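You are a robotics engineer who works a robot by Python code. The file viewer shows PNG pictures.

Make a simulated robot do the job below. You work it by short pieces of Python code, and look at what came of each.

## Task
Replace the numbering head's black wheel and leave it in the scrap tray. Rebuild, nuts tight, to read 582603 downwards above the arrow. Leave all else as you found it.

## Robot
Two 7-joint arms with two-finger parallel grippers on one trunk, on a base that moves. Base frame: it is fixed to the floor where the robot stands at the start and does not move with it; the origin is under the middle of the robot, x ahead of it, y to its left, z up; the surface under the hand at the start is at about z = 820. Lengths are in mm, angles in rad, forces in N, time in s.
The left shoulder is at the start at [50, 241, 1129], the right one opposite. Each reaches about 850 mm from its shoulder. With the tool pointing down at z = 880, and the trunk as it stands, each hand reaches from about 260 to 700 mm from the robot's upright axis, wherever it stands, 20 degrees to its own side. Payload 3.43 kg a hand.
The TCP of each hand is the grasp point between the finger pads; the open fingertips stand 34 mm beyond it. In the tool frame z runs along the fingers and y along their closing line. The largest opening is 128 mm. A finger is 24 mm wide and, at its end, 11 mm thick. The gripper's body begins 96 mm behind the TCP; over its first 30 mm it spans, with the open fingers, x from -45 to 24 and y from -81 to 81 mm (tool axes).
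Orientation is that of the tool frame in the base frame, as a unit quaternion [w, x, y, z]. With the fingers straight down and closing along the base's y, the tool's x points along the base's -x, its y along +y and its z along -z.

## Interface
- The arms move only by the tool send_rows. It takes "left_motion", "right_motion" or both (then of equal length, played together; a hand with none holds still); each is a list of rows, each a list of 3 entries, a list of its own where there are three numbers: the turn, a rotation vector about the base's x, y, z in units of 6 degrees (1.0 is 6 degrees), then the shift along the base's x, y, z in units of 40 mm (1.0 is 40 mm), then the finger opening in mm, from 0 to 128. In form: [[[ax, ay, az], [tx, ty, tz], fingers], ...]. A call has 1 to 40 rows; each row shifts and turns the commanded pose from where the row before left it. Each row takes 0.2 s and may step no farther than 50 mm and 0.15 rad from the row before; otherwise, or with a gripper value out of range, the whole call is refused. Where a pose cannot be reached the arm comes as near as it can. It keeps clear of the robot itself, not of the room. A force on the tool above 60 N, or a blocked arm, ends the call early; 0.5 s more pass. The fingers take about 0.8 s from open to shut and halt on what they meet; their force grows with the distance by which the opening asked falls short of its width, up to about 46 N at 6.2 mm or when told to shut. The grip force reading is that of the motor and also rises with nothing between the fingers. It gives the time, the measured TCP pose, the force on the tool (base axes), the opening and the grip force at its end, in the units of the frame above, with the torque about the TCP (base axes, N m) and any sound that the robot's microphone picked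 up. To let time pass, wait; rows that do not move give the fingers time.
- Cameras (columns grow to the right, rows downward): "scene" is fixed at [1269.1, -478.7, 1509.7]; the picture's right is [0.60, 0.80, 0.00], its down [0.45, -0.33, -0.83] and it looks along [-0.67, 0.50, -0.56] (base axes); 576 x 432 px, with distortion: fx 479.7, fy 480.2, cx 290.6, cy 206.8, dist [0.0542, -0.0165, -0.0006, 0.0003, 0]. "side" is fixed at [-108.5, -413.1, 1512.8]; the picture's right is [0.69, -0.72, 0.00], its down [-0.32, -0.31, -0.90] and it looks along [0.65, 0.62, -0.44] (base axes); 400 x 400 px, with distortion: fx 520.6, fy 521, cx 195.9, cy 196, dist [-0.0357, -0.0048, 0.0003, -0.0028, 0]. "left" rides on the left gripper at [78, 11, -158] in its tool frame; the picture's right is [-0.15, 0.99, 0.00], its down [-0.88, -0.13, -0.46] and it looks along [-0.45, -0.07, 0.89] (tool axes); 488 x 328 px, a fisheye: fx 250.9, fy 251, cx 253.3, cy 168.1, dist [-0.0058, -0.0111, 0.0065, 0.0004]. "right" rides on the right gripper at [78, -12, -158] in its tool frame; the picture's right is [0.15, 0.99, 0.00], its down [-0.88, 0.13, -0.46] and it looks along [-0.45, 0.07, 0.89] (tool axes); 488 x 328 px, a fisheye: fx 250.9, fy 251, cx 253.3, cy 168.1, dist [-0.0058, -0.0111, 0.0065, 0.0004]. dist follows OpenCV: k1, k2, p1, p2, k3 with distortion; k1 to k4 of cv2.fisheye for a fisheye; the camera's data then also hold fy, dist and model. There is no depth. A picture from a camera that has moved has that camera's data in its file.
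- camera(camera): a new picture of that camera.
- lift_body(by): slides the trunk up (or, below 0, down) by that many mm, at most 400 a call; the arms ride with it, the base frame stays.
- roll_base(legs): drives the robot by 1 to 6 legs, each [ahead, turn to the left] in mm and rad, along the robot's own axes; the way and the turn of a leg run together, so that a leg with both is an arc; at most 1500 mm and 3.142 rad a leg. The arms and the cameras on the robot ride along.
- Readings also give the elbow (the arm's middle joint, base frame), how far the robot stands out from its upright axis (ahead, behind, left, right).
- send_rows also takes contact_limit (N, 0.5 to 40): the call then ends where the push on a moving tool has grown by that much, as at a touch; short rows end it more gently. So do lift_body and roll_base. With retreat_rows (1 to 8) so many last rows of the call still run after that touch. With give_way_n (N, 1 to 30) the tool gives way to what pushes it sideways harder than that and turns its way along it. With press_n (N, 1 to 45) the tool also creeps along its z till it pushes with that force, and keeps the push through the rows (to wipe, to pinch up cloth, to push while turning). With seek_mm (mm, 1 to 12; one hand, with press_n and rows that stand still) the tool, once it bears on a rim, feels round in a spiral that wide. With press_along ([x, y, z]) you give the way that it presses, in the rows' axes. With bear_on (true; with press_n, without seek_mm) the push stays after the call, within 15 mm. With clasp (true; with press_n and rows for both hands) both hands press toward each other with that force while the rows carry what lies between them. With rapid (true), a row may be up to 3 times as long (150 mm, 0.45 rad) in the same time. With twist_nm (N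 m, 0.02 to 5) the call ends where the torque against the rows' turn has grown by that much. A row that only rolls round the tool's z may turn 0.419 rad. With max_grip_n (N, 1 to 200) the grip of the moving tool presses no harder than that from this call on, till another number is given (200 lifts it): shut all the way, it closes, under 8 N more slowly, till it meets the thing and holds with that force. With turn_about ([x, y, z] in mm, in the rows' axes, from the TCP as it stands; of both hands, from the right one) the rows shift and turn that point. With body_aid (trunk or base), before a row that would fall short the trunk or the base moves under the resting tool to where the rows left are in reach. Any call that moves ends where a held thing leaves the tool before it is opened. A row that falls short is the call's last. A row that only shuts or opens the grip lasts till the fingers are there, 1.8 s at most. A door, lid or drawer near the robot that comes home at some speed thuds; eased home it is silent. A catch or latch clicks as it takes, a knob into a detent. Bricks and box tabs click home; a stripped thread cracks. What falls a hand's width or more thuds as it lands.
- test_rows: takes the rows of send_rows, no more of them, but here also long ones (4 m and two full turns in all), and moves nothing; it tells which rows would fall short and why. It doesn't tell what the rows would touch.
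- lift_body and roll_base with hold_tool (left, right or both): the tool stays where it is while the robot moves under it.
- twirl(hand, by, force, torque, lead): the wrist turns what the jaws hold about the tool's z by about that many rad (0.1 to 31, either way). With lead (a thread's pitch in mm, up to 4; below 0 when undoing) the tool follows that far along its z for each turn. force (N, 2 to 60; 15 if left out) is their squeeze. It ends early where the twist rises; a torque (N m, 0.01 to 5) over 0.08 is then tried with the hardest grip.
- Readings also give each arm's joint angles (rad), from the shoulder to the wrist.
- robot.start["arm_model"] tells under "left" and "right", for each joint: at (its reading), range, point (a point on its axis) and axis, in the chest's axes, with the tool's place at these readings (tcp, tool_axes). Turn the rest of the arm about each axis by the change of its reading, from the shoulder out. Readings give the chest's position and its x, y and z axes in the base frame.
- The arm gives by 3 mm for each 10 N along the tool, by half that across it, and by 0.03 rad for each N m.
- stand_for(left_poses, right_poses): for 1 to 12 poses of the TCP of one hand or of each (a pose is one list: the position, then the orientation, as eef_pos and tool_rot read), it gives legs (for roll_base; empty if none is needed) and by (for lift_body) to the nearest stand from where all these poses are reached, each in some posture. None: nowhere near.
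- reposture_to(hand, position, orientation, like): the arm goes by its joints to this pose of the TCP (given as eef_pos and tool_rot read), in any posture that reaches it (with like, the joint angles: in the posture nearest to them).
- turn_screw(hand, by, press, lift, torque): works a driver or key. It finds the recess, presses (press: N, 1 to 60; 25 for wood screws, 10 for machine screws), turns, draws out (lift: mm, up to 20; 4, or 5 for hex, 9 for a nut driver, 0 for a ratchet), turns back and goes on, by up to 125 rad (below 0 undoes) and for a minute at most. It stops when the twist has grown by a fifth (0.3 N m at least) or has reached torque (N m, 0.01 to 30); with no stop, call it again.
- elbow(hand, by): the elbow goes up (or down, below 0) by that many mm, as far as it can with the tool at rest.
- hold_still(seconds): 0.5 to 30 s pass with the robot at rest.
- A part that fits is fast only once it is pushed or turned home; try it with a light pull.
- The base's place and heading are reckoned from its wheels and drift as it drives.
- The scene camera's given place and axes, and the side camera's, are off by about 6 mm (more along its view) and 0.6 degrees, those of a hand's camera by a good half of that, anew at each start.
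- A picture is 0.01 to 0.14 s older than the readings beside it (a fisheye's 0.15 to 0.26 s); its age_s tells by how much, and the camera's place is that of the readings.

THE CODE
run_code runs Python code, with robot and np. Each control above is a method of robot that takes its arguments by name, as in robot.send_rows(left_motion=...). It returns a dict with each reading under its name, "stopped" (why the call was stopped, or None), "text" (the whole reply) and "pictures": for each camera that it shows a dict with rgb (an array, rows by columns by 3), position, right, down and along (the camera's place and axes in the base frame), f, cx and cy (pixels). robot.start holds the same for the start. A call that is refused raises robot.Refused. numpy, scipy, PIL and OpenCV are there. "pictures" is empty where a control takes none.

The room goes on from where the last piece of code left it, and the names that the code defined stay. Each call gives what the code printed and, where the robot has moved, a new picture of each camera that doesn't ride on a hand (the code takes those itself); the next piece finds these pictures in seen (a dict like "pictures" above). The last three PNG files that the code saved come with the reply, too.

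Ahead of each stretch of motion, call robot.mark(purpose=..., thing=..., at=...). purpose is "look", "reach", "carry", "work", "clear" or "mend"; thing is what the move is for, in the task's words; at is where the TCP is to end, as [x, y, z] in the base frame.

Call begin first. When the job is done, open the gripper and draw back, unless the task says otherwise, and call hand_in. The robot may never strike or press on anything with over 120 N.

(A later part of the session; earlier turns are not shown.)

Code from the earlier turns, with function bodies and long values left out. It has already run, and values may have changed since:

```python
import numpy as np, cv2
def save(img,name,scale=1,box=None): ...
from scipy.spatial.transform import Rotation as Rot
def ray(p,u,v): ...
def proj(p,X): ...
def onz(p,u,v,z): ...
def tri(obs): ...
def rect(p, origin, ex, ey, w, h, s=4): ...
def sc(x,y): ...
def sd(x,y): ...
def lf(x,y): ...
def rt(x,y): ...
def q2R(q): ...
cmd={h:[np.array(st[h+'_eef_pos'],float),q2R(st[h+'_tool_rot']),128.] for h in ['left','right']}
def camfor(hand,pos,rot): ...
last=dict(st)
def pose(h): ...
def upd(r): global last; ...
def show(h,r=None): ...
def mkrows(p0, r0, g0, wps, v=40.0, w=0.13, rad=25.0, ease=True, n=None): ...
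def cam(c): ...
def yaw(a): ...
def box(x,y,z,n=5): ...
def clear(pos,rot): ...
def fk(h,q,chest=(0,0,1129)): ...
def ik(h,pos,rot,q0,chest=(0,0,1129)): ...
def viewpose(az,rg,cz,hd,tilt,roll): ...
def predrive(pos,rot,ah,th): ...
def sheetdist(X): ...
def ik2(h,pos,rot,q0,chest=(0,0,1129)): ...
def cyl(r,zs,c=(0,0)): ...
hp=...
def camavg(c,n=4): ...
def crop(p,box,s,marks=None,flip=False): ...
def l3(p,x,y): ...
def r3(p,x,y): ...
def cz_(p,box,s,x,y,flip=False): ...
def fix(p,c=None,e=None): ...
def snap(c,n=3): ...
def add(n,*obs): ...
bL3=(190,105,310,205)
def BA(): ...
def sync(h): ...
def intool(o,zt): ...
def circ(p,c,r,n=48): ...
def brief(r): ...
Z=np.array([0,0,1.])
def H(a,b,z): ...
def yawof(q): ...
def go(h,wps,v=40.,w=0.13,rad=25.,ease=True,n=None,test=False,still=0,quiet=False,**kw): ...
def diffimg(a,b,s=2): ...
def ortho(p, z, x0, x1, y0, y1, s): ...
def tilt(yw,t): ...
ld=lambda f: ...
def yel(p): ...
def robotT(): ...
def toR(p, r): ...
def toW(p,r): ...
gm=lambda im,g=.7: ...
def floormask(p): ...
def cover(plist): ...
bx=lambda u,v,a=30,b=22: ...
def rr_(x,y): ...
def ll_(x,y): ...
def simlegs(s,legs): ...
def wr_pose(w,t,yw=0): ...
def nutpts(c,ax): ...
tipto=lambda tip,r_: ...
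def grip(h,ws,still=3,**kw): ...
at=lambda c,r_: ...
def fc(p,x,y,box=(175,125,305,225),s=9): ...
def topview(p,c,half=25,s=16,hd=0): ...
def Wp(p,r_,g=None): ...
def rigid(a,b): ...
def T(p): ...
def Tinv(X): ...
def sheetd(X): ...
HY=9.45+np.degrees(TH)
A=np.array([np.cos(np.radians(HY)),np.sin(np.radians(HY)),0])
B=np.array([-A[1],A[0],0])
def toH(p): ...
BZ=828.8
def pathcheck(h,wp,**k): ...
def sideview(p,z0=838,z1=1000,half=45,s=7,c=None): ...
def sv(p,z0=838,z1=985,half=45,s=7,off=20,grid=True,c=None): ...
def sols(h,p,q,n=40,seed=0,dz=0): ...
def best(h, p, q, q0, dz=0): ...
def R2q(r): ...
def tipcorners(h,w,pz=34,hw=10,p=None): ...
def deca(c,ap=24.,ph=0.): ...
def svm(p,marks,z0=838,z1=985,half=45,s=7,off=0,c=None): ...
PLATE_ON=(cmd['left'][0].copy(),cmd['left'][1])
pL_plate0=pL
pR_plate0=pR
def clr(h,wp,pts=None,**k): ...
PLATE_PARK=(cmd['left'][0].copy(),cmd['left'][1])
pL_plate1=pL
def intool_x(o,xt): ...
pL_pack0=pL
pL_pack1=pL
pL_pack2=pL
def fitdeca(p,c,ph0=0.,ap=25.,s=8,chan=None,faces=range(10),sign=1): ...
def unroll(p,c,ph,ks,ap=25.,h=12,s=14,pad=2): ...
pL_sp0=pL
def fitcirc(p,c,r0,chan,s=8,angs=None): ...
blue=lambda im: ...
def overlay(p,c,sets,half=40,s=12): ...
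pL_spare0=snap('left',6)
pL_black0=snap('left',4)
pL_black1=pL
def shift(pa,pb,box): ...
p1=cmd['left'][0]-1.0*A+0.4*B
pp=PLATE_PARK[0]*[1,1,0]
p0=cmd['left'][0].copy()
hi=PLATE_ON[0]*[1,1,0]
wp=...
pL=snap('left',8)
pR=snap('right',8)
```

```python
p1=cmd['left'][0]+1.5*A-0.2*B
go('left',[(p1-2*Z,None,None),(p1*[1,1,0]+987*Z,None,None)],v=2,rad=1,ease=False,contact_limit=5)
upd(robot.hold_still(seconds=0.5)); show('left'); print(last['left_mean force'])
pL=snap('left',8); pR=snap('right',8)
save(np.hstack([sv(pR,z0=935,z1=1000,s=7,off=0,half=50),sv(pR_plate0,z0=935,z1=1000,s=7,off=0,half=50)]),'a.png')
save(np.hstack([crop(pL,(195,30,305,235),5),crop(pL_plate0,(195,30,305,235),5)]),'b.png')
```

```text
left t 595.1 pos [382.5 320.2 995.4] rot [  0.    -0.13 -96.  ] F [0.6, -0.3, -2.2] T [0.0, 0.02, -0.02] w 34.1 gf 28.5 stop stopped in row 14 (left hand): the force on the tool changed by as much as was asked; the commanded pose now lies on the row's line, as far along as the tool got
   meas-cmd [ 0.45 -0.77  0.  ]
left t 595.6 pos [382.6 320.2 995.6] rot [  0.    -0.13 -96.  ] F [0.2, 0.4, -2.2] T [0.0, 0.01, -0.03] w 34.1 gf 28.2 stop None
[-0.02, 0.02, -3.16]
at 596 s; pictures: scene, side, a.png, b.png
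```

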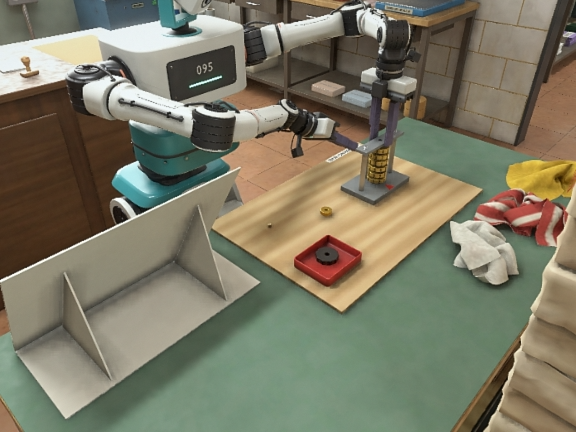

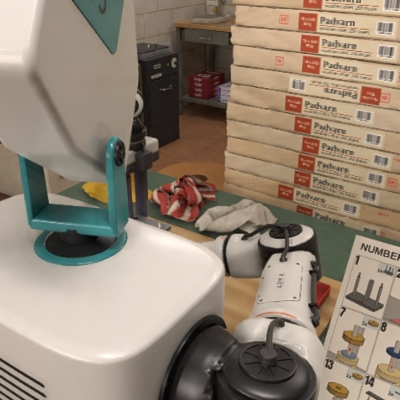

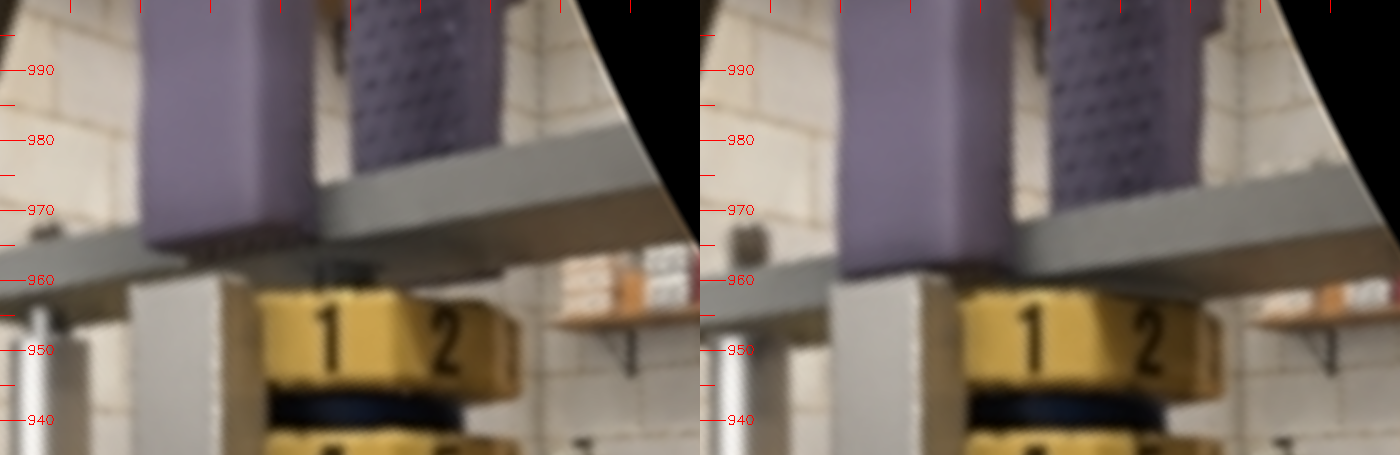

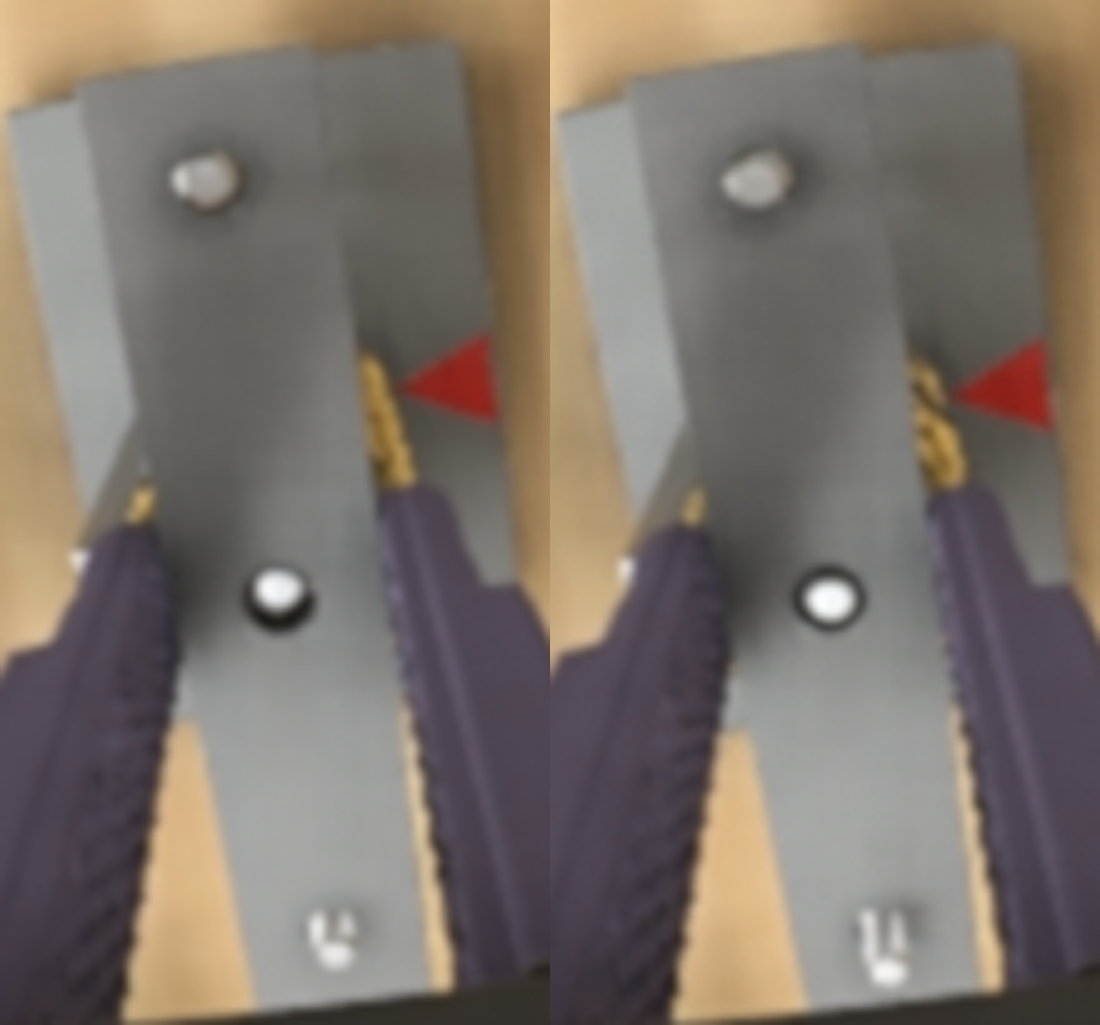

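```python
p1=cmd['left'][0]-0.5*A-0.3*B
go('left',[(p1,None,None),(p1*[1,1,0]+986*Z,None,None)],v=1.2,rad=0.3,ease=False,contact_limit=8)
upd(robot.hold_still(seconds=0.5)); show('left'); print(last['left_mean force'])
pL=snap('left',8); pR=snap('right',8)
save(np.hstack([sv(pR,z0=935,z1=1000,s=7,off=0,half=50),sv(pR_plate0,z0=935,z1=1000,s=7,off=0,half=50)]),'a.png')
save(np.hstack([crop(pL,(195,30,305,235),5),crop(pL_plate0,(195,30,305,235),5)]),'b.png')
```

```text
left t 598.0 pos [381.8 320.6 990.3] rot [  0.    -0.13 -96.  ] F [0.2, 0.2, -2.3] T [0.08, 0.02, 0.04] w 34.1 gf 28.4 stop stopped in row 9 (left hand): the force on the tool changed by as much as was asked; the commanded pose now lies on the row's line, as far along as the tool got
   meas-cmd [ 0.28 -0.12 -0.02]
left t 598.5 pos [381.8 320.6 990.3] rot [  0.    -0.13 -96.  ] F [-0.8, -0.6, -2.7] T [0.06, 0.0, 0.04] w 34.1 gf 28.4 stop None
[-0.08, -0.07, -2.43]
at 598 s; pictures: scene, side, a.png, b.png
```

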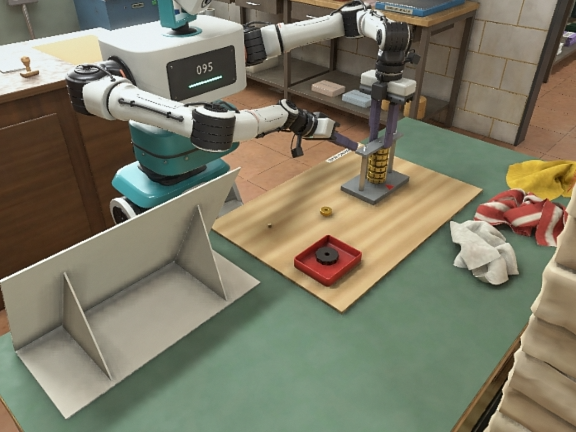

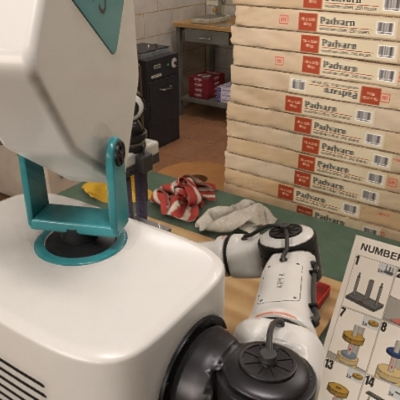

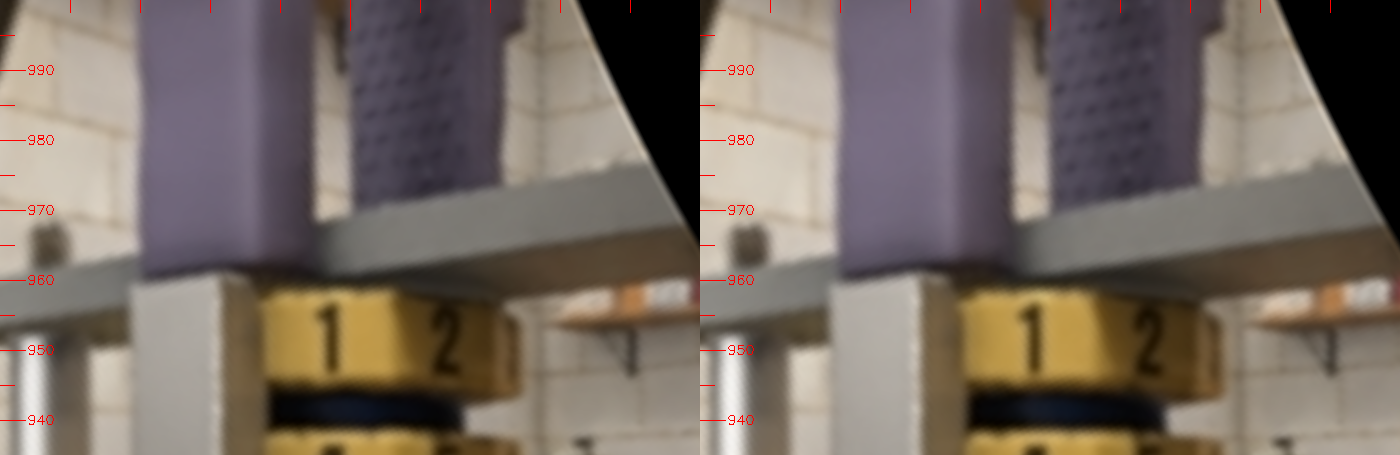

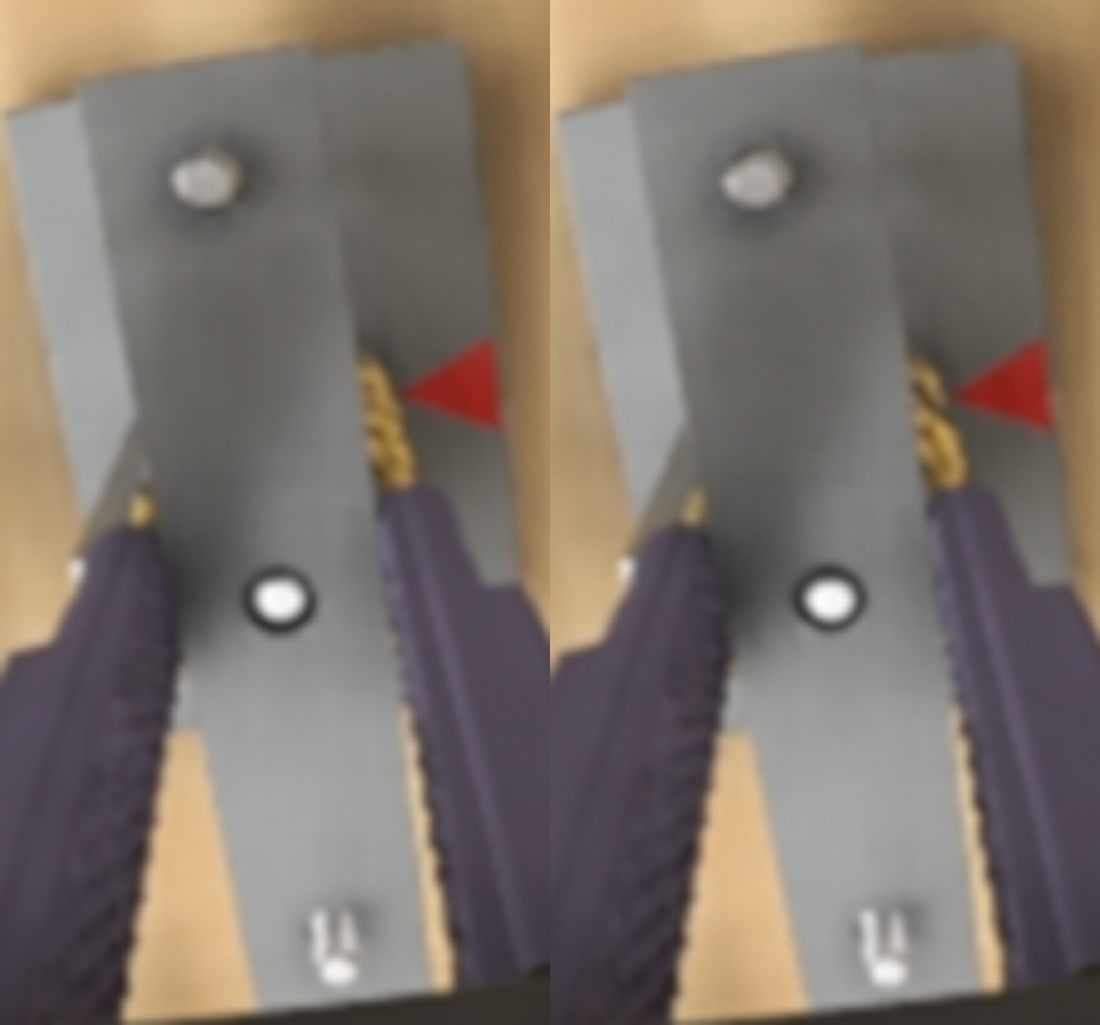

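```python
NL=T([404.8,509.2,0])*[1,1,0]; print(toH(NL))
yel=lambda im: im[...,0]+im[...,1]-2*im[...,2]
cN,rN=fitcirc(pL,NL+843.8*Z,14.5,yel); print(toH(cN),rN)
save(overlay(pL,cN,[circ(None,cN,rN)],half=30,s=12),'a.png')
wp=[(cmd['left'][0]*[1,1,0]+1026*Z,None,46),(H(-45,75,1032),yaw(HY-45),44),(NL+1000*Z,yaw(HY),42),(NL+882*Z,None,42)]
print(clr('left',wp,v=32,rad=18))
rp,rq=pose('right'); print(clr('left',wp,pts=rp+rq.apply(hp),v=32,rad=18))
r=go('left',wp,v=32,rad=18,test=True)
```

```text
[-90.62 151.61   0.  ]
[-88.18 149.87 843.8 ] 13.879965236911112
[5, 24, 28, 28, 19, 20, 20, 28, 40, 53, 64, 73, 83, 93, 99, 81, 57, 46, 45]
[72, 76, 75, 72, 72, 74, 77, 82, 89, 92, 90, 89, 88, 89, 77, 60, 57, 56, 57]
19 every row is in reach
at 598 s; pictures: scene, side, a.png
```

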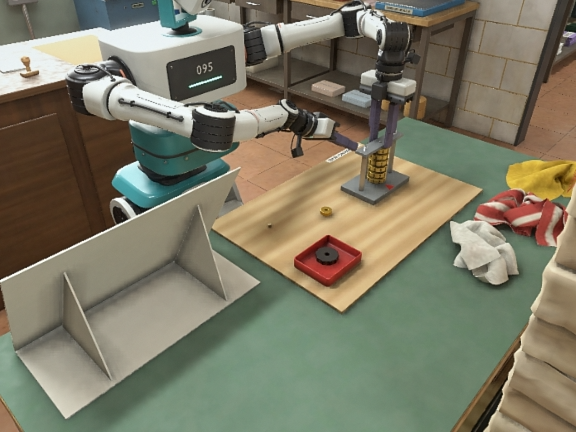

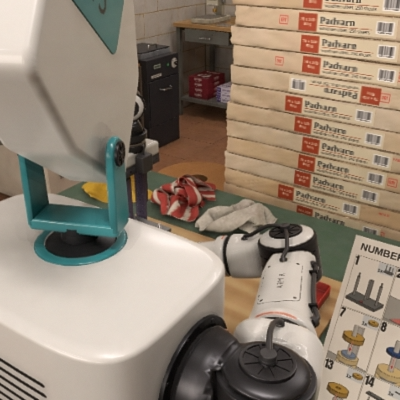

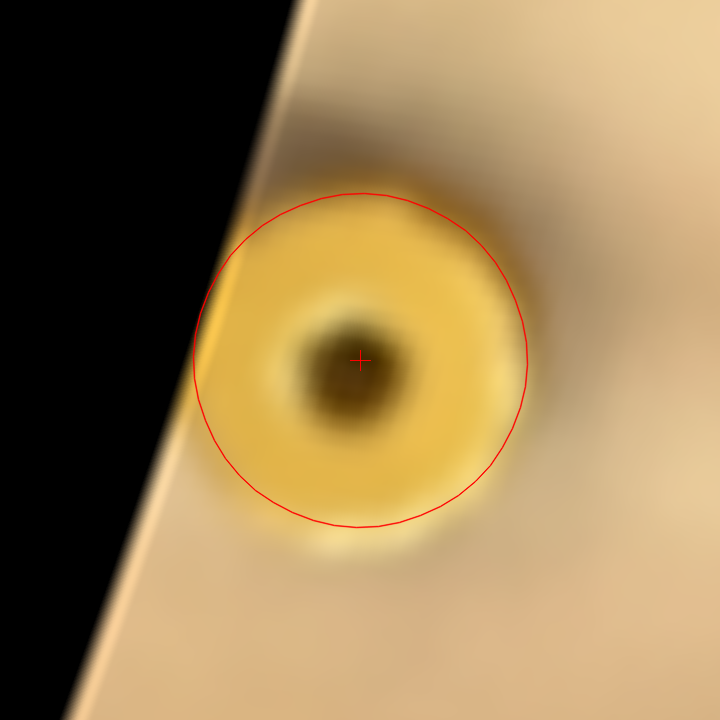

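```python
NL=H(-89.7,151,0); pL_plate2=pL
robot.mark(purpose='clear',thing='top plate',at=H(0,0,1026).tolist())
grip('left',[38,46],still=1)
robot.mark(purpose='reach',thing='left nut',at=(NL+867.5*Z).tolist())
wp=[(cmd['left'][0]*[1,1,0]+1026*Z,None,46),(H(-45,75,1032),yaw(HY-45),44),(NL+1000*Z,yaw(HY),42),(NL+882*Z,None,42)]
go('left',wp,v=32,rad=18,still=3); print(last['left_joint angles'])
pL=snap('left',8); tp=pose('left')[0]
cN,rN=fitcirc(pL,NL+843.8*Z,14.5,yel); print(toH(cN),rN,toH(tp))
save(overlay(pL,cN,[circ(None,cN,rN)],half=30,s=14),'a.png'); save(crop(pL,bL3,10),'b.png')
```

```text
left t 599.8 pos [382.1 320.2 992.1] rot [  0.    -0.13 -96.  ] F [-0.4, -0.4, 0.9] T [-0.02, -0.03, -0.01] w 45.9 gf 0.0 stop None
left t 604.3 pos [306.4 477.3 883.1] rot [ 0.   -0.23 -5.96] F [0.7, 0.2, 0.6] T [-0.02, 0.01, -0.02] w 43.1 gf 0.1 stop None
   meas-cmd [-1.44 -1.23  1.1 ]
[1.827, 1.417, -1.904, 1.864, 1.581, -1.48, 0.428]
[-90.2  150.36 843.8 ] 14.689152764157068 [-91.01 149.63 883.1 ]
at 604 s; pictures: scene, side, a.png, b.png
```

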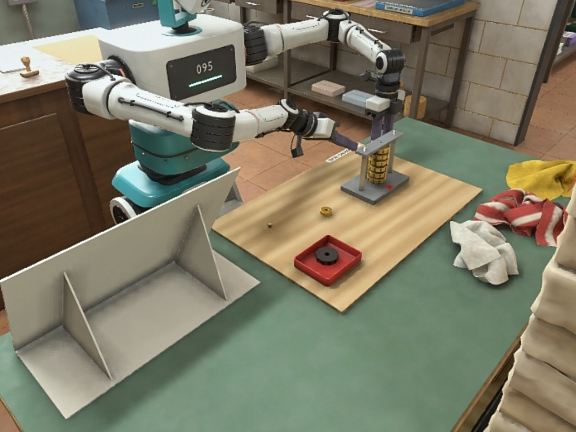

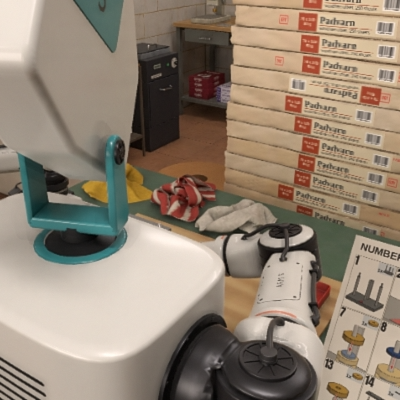

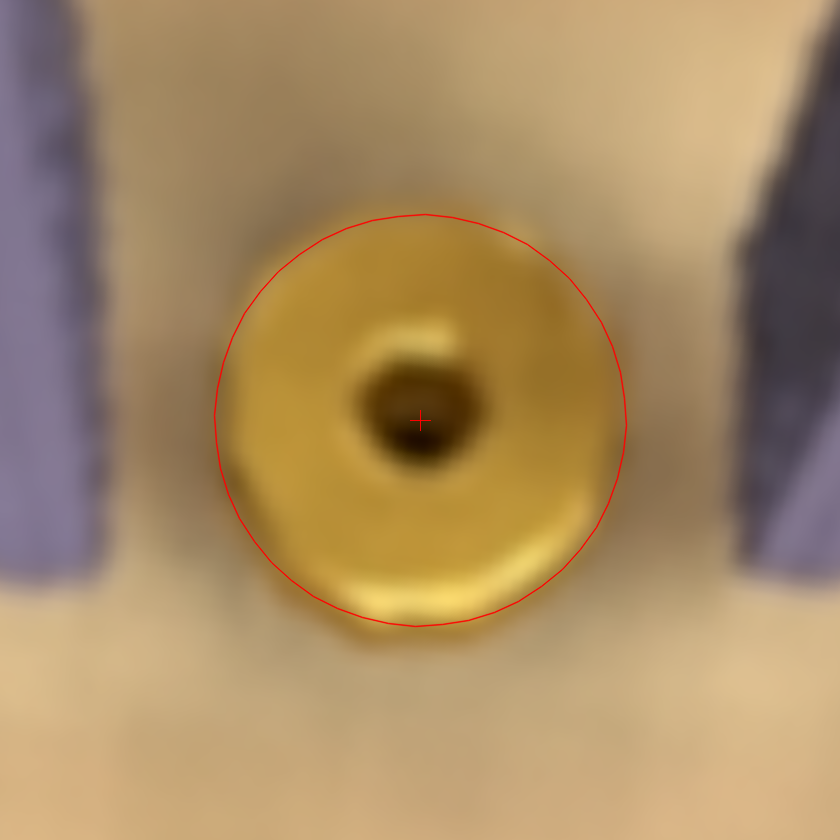

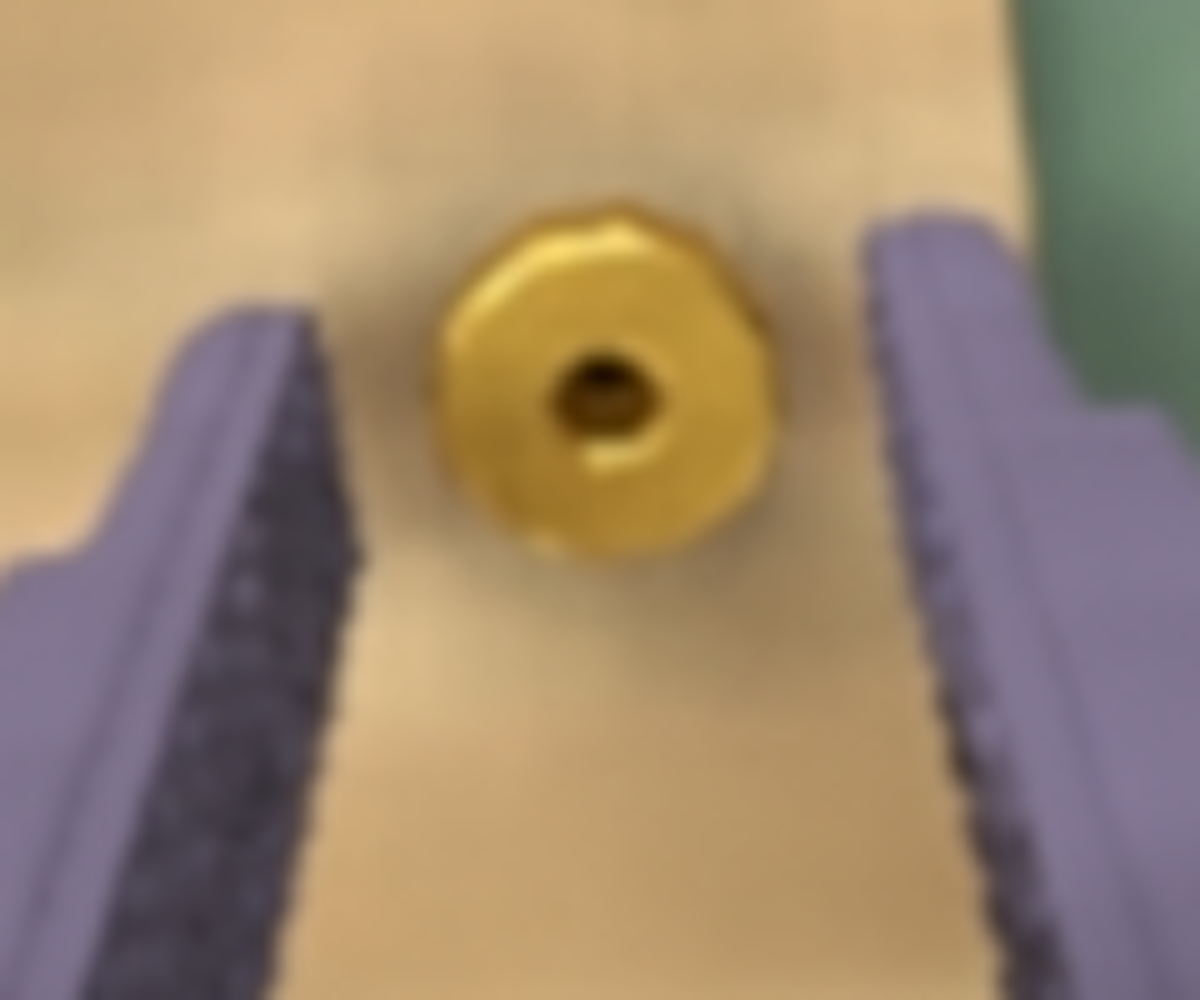

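```python
Ps=[pL_plate0,pL_plate1,pL_plate2,pL_pack0,pL_pack1,pL_pack2,pL_sp0,pL_spare0,pL_black0,pL_black1,pL]
Mp=np.array([p['tcp'][1].inv().apply(p['position']-p['tcp'][0]) for p in Ps]); print(Mp.mean(0),Mp.std(0))
Mr=Rot.concatenate([p['tcp'][1].inv()*Rot.from_matrix(np.array([p['right'],p['down'],p['along']]).T) for p in Ps]); MR=Mr.mean(); print(np.degrees((Mr*MR.inv()).magnitude()).round(2))
MP=np.array([78.,11.,-158.]) if np.abs(Mp.mean(0)-[78,11,-158]).max()<1 else Mp.mean(0)
def rig(p,tcp=None):
    tp,tq=p['tcp'] if tcp is None else tcp; o=dict(p); o['tcp']=(tp,tq); o['position']=tp+tq.apply(MP); M=(tq*MR).as_matrix()
    o['right'],o['down'],o['along']=M[:,0],M[:,1],M[:,2]; return o
print(MP,'ref nut',intool(cz_(rig(pL),bL3,10,606,445),23.5))
print('plate centre hole',intool((rig(pL_plate0),250.3,149.3),26.2),'pack hole',intool(cz_(rig(pL_pack1),bL3,8,483,520),-12))
pr=rig(pL); cN,rN=fitcirc(pr,NL+843.8*Z,14.5,yel); tp,tq=pr['tcp']; print('outline',tq.inv().apply(cN-tp),rN,'hole',intool(cz_(pr,bL3,10,607,400),39.3))
```

```text
[  77.53   12.72 -158.32] [1.06 0.87 0.92]
[0.11 0.22 0.04 0.16 0.11 0.1  0.08 0.11 0.07 0.08 0.14]
[  77.53   12.72 -158.32] ref nut [ 0.95  0.3  23.5 ]
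plate centre hole [-0.4  0.2 26.2] pack hole [  1.65   0.54 -12.  ]
outline [-0.87 -0.18 39.3 ] 14.718071351668499 hole [-1.62 -0.12 39.3 ]
at 604 s; pictures: none, as the robot has not moved
```

```python
p1=cmd['left'][0]+1.9*A-0.2*B; p1[2]=866.6
go('left',[(p1,None,38)],v=7,still=3)
pL=snap('left',8); pr=rig(pL); tp,tq=pr['tcp']
cN,rN=fitcirc(pr,NL+843.8*Z,14.5,yel); print('outline',tq.inv().apply(cN-tp),rN)
im=crop(pL,bL3,10); cv2.drawMarker(im,(606,445),(255,0,0),0,20,1); save(im,'b.png')
```

```text
left t 605.8 pos [308.7 478.3 868.3] rot [ 0.   -0.23 -5.96] F [0.6, -0.7, -0.2] T [0.01, 0.02, -0.02] w 39.0 gf 0.0 stop None
   meas-cmd [-1.01  0.17  1.7 ]
outline [ 1.13 -0.49 24.5 ] 14.79944563148361
at 606 s; pictures: scene, side, b.png
```

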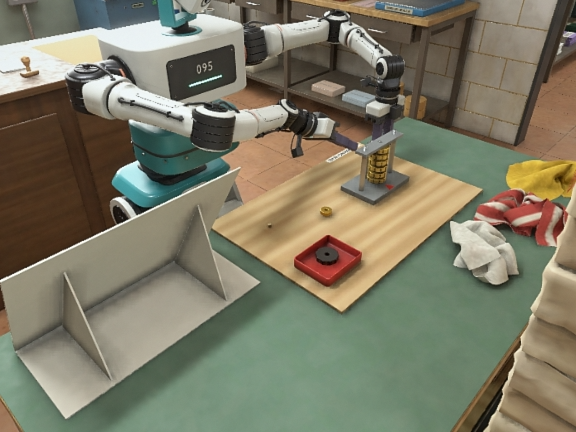

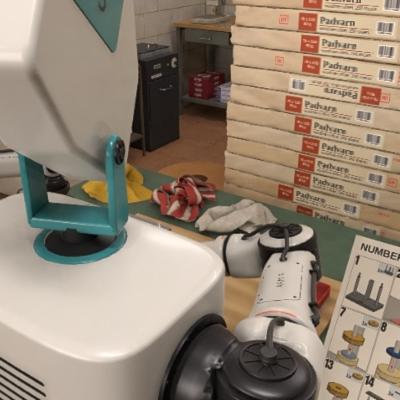

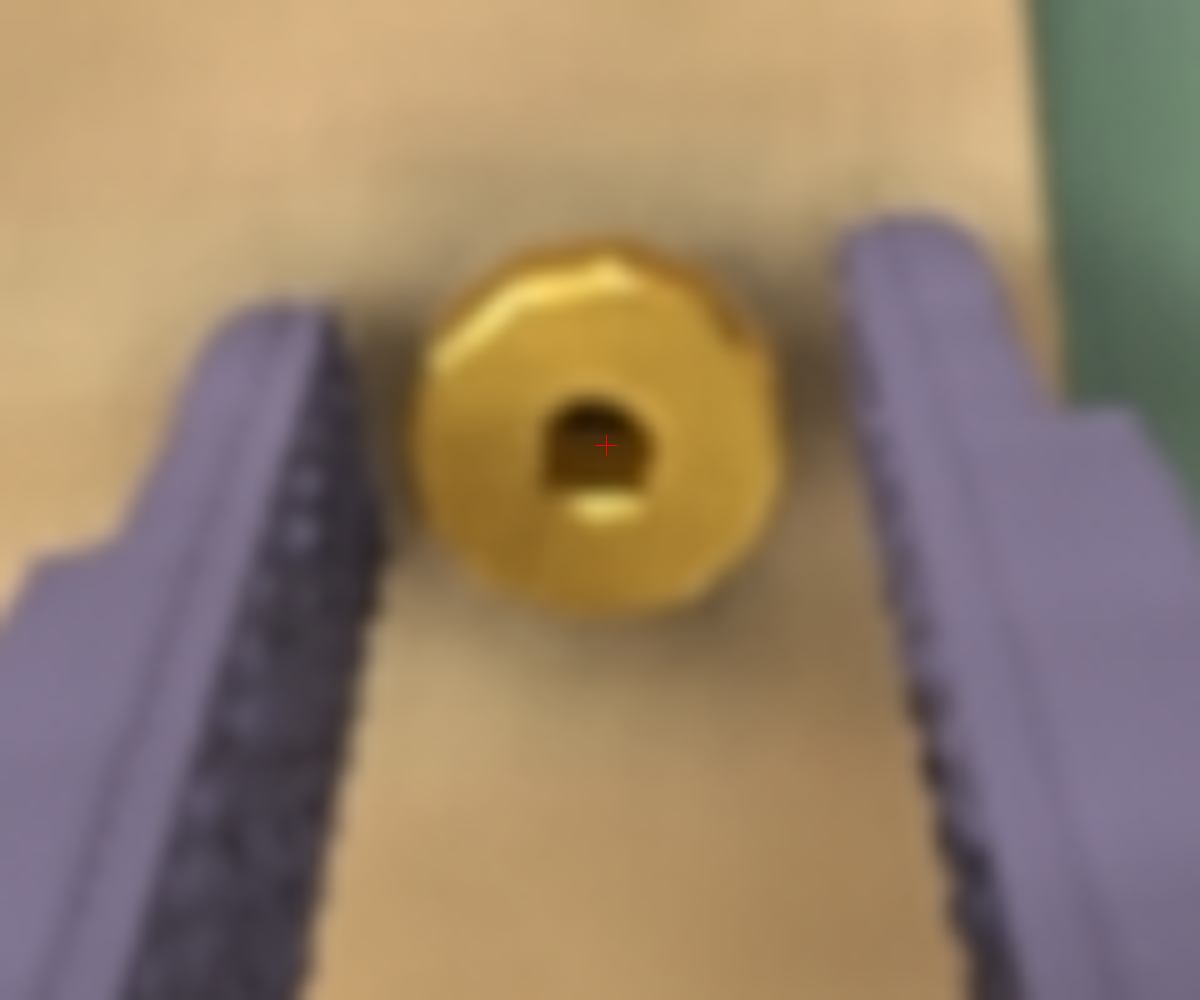

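```python
go('left',[(cmd['left'][0]-0.6*B-1.0*Z,None,34)],n=1,quiet=True)
grip('left',[29,24],still=4); print(last['left_mean force'])
SL=H(0,66,0)
robot.mark(purpose='carry',thing='left nut',at=(SL+1015*Z).tolist())
go('left',[(cmd['left'][0]+10*Z,None,None)],v=4,ease=False,still=2)
pL=snap('left',8); pL_nutL0=pL
im=crop(pL,bL3,10); cv2.drawMarker(im,(606,445),(255,0,0),0,20,1); save(im,'b.png')
```

```text
left t 608.5 pos [308.6 476.6 866.4] rot [ 0.   -0.23 -5.96] F [-0.4, -0.6, -0.7] T [-0.03, 0.02, 0.01] w 28.3 gf 27.0 stop None
[-0.03, -0.27, -0.05]
left t 609.6 pos [307.2 476.4 877.1] rot [ 0.   -0.23 -5.96] F [0.4, 0.5, -0.8] T [0.02, 0.01, -0.01] w 28.3 gf 27.3 stop None
   meas-cmd [-2.45 -1.13  1.5 ]
at 610 s; pictures: scene, side, b.png
```

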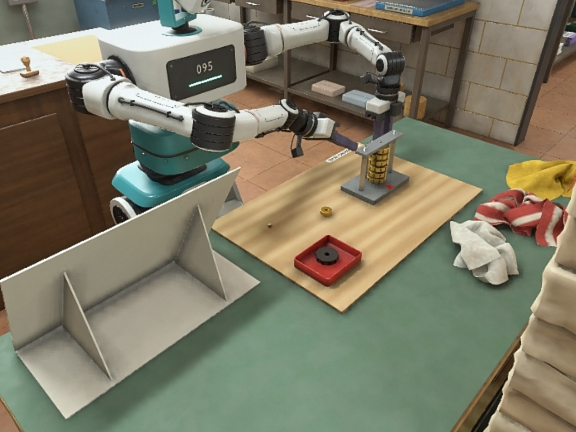

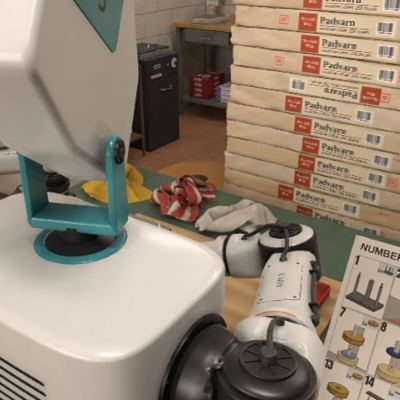

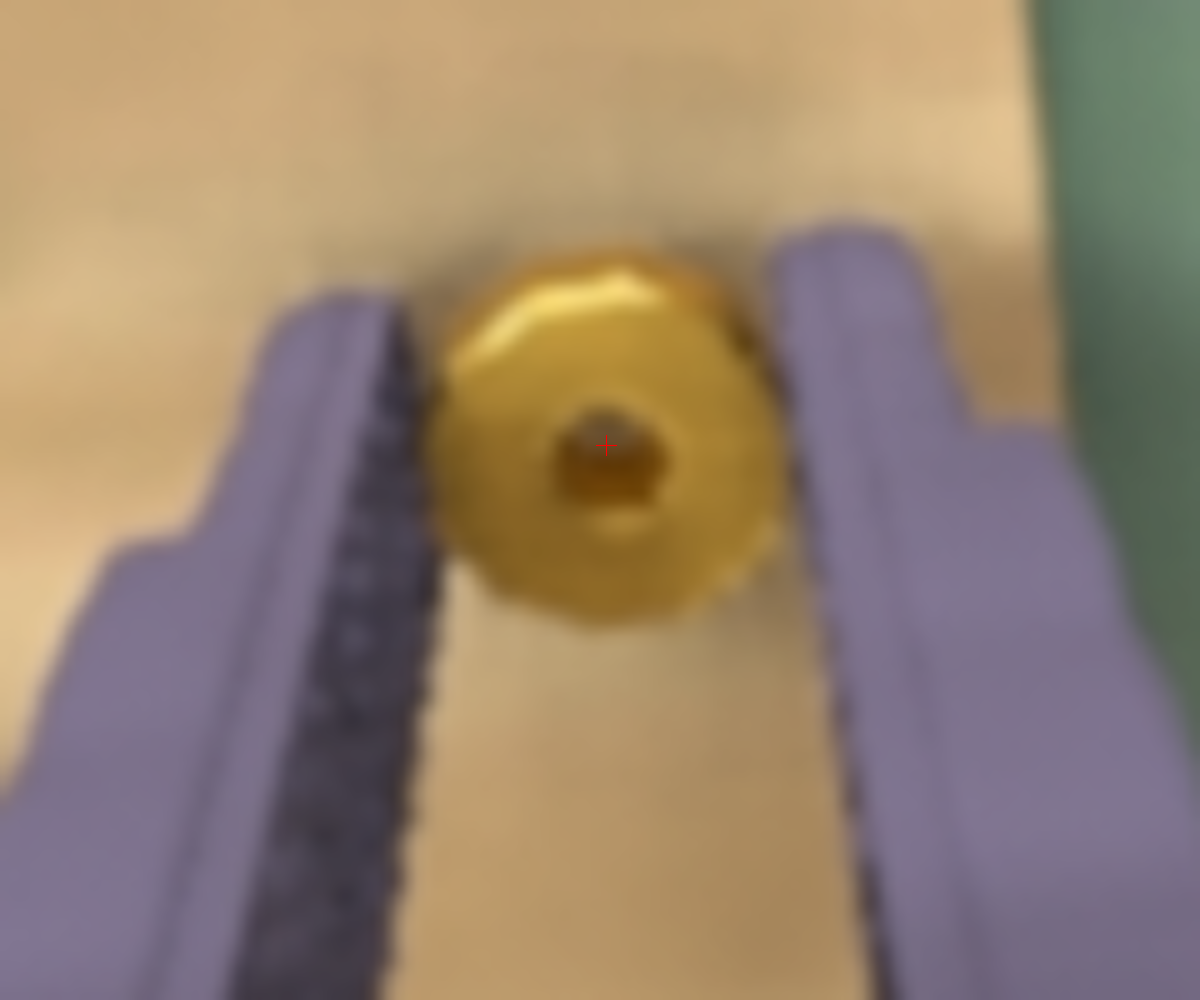

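```python
p0=cmd['left'][0].copy(); SLc=H(1.0,66.8,0)
wp=[(p0*[1,1,0]+1010*Z,None,None),(H(-55,118,1052),yaw(HY+25),None),(SLc+1050*Z,yaw(HY+60),None)]
print(clr('left',wp,v=26,w=0.12,rad=25)); print(clr('left',wp,pts=rp+rq.apply(hp),v=26,w=0.12,rad=25))
r=go('left',wp,v=26,w=0.12,rad=25,test=True)
if 'every row' in r['text']:
    go('left',wp,v=26,w=0.12,rad=25,still=3); print(last['left_joint angles'])
pL=snap('left',8); pR=snap('right',8); pr=rig(pL)
save(overlay(pr,H(0,66,977),[circ(None,H(0,66,977),4),circ(None,H(0,66,964.5),4)],half=35,s=14),'a.png')
save(crop(pL,(170,70,330,205),7),'b.png')
save(sv(pR,z0=940,z1=1040,s=9,off=0,half=35,c=H(0,66,0)),'c.png')
```

```text
[42, 47, 63, 83, 96, 93, 84, 74, 65, 59, 50, 43, 37, 36, 36, 36]
[56, 55, 55, 61, 75, 91, 102, 110, 119, 118, 115, 115, 118, 118, 115, 114]
16 every row is in reach
left t 613.5 pos [ 387.5  384.1 1050.1] rot [-0.24 -0.12 54.1 ] F [-0.4, 0.4, 0.0] T [-0.01, 0.04, 0.03] w 28.3 gf 27.2 stop None
   meas-cmd [-1.6  -1.08  0.1 ]
[2.037, 0.958, -1.735, 1.485, 1.82, -1.808, 1.574]
at 614 s; pictures: scene, side, a.png, b.png, c.png
```

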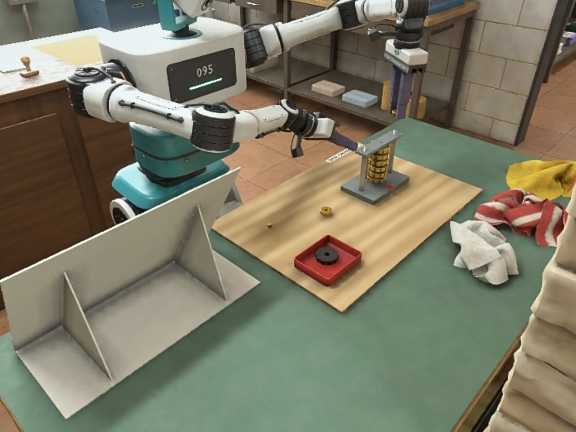

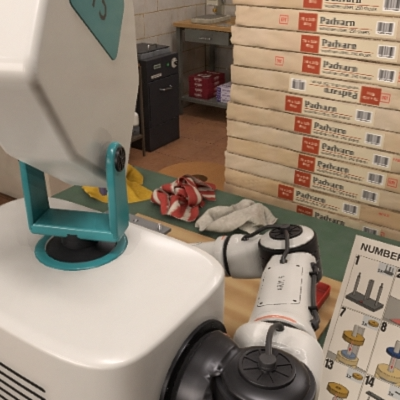

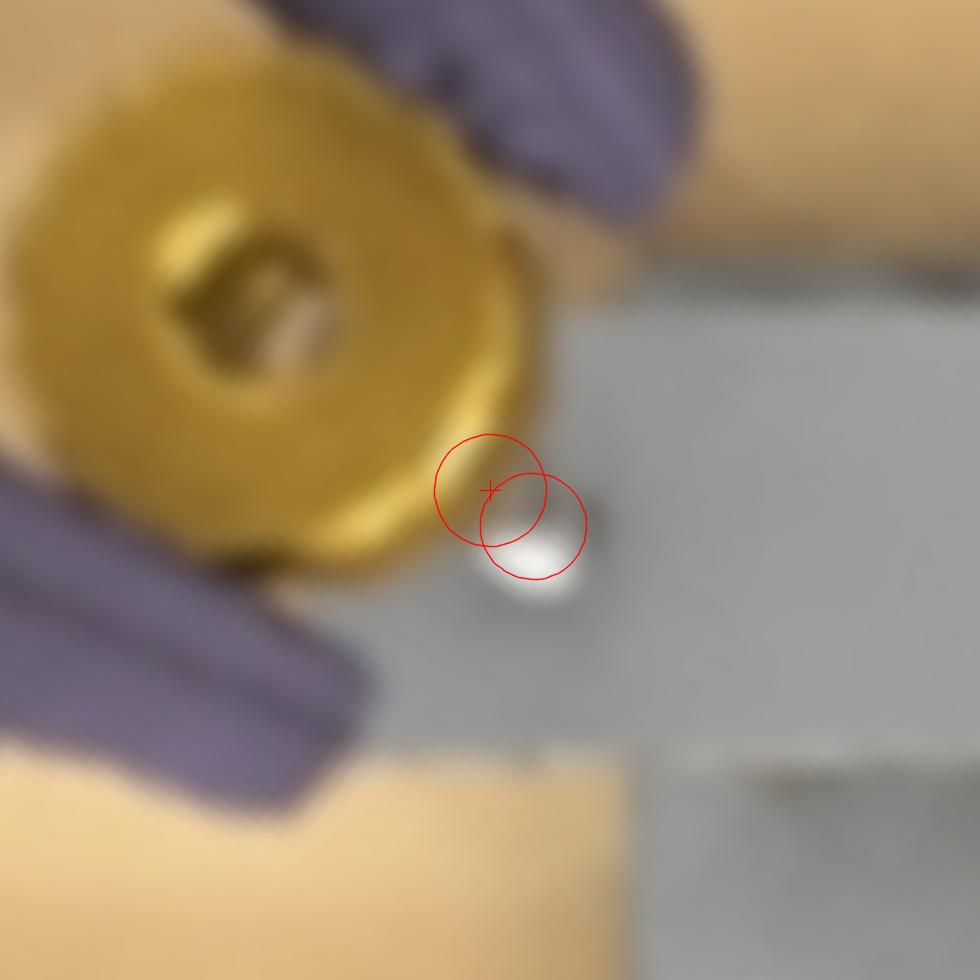

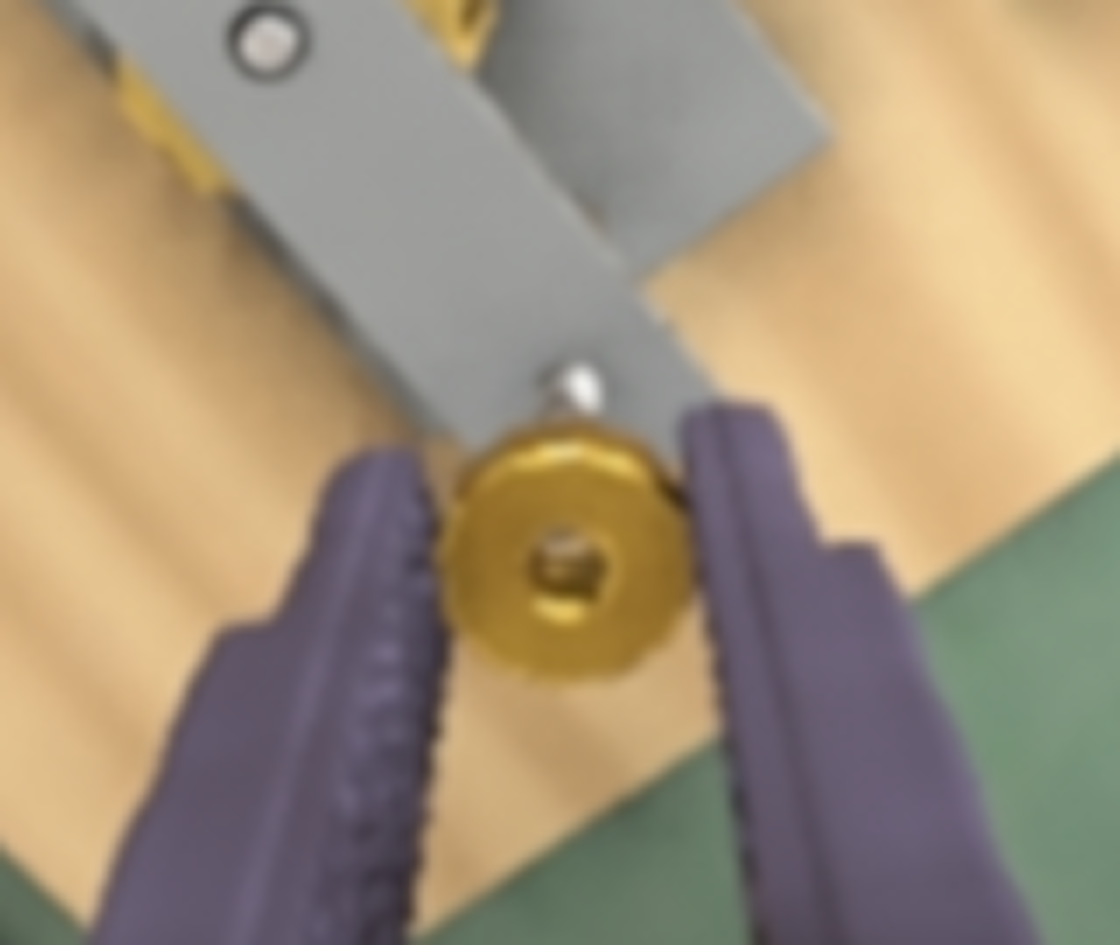

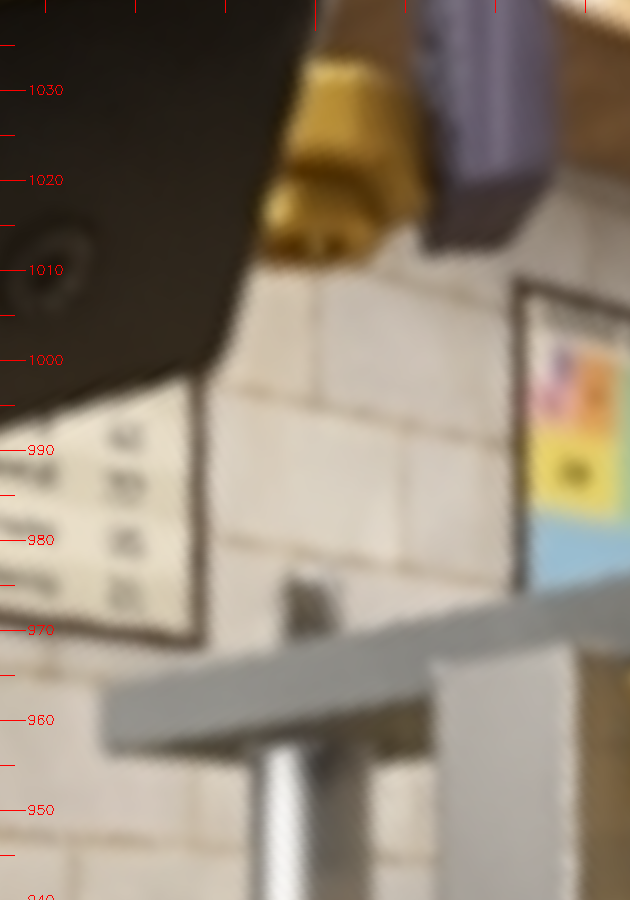

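```python
f=fix(pr); bx=(170,70,330,205); tp=pr['tcp'][0]
print('centre hole',toH(onz(*cz_(f,bx,7,268,42),964.5)))
print('nut hole',toH(onz(*cz_(f,bx,7,568,570),tp[2]-22.6)),'tcp',toH(tp))
cN,rN=fitcirc(pr,tp-22.6*Z,14.5,yel); print('nut outline',toH(cN),rN)
save(topview(pr,H(0,33,964.5),half=55,s=10,hd=HY),'a.png')
# stud spacing from the plate's holes
g=fix(rig(pL_plate1)); t1=pL_plate1['tcp'][0]
hs=[onz(*cz_(g,(195,30,305,235),5,x-550,y),BZ+8) for x,y in[(762,177),(829,598),(883,928)]]; print(np.linalg.norm(hs[0]-hs[1]),np.linalg.norm(hs[2]-hs[1]))
```

```text
centre hole [  0.06  -0.09 964.5 ]
nut hole [  -0.69   66.08 1027.5 ] tcp [  -0.48   65.55 1050.1 ]
nut outline [  -1.11   64.93 1027.5 ] 14.567575849907556
65.47817990842391 65.42833965054243
at 614 s; pictures: a.png
```

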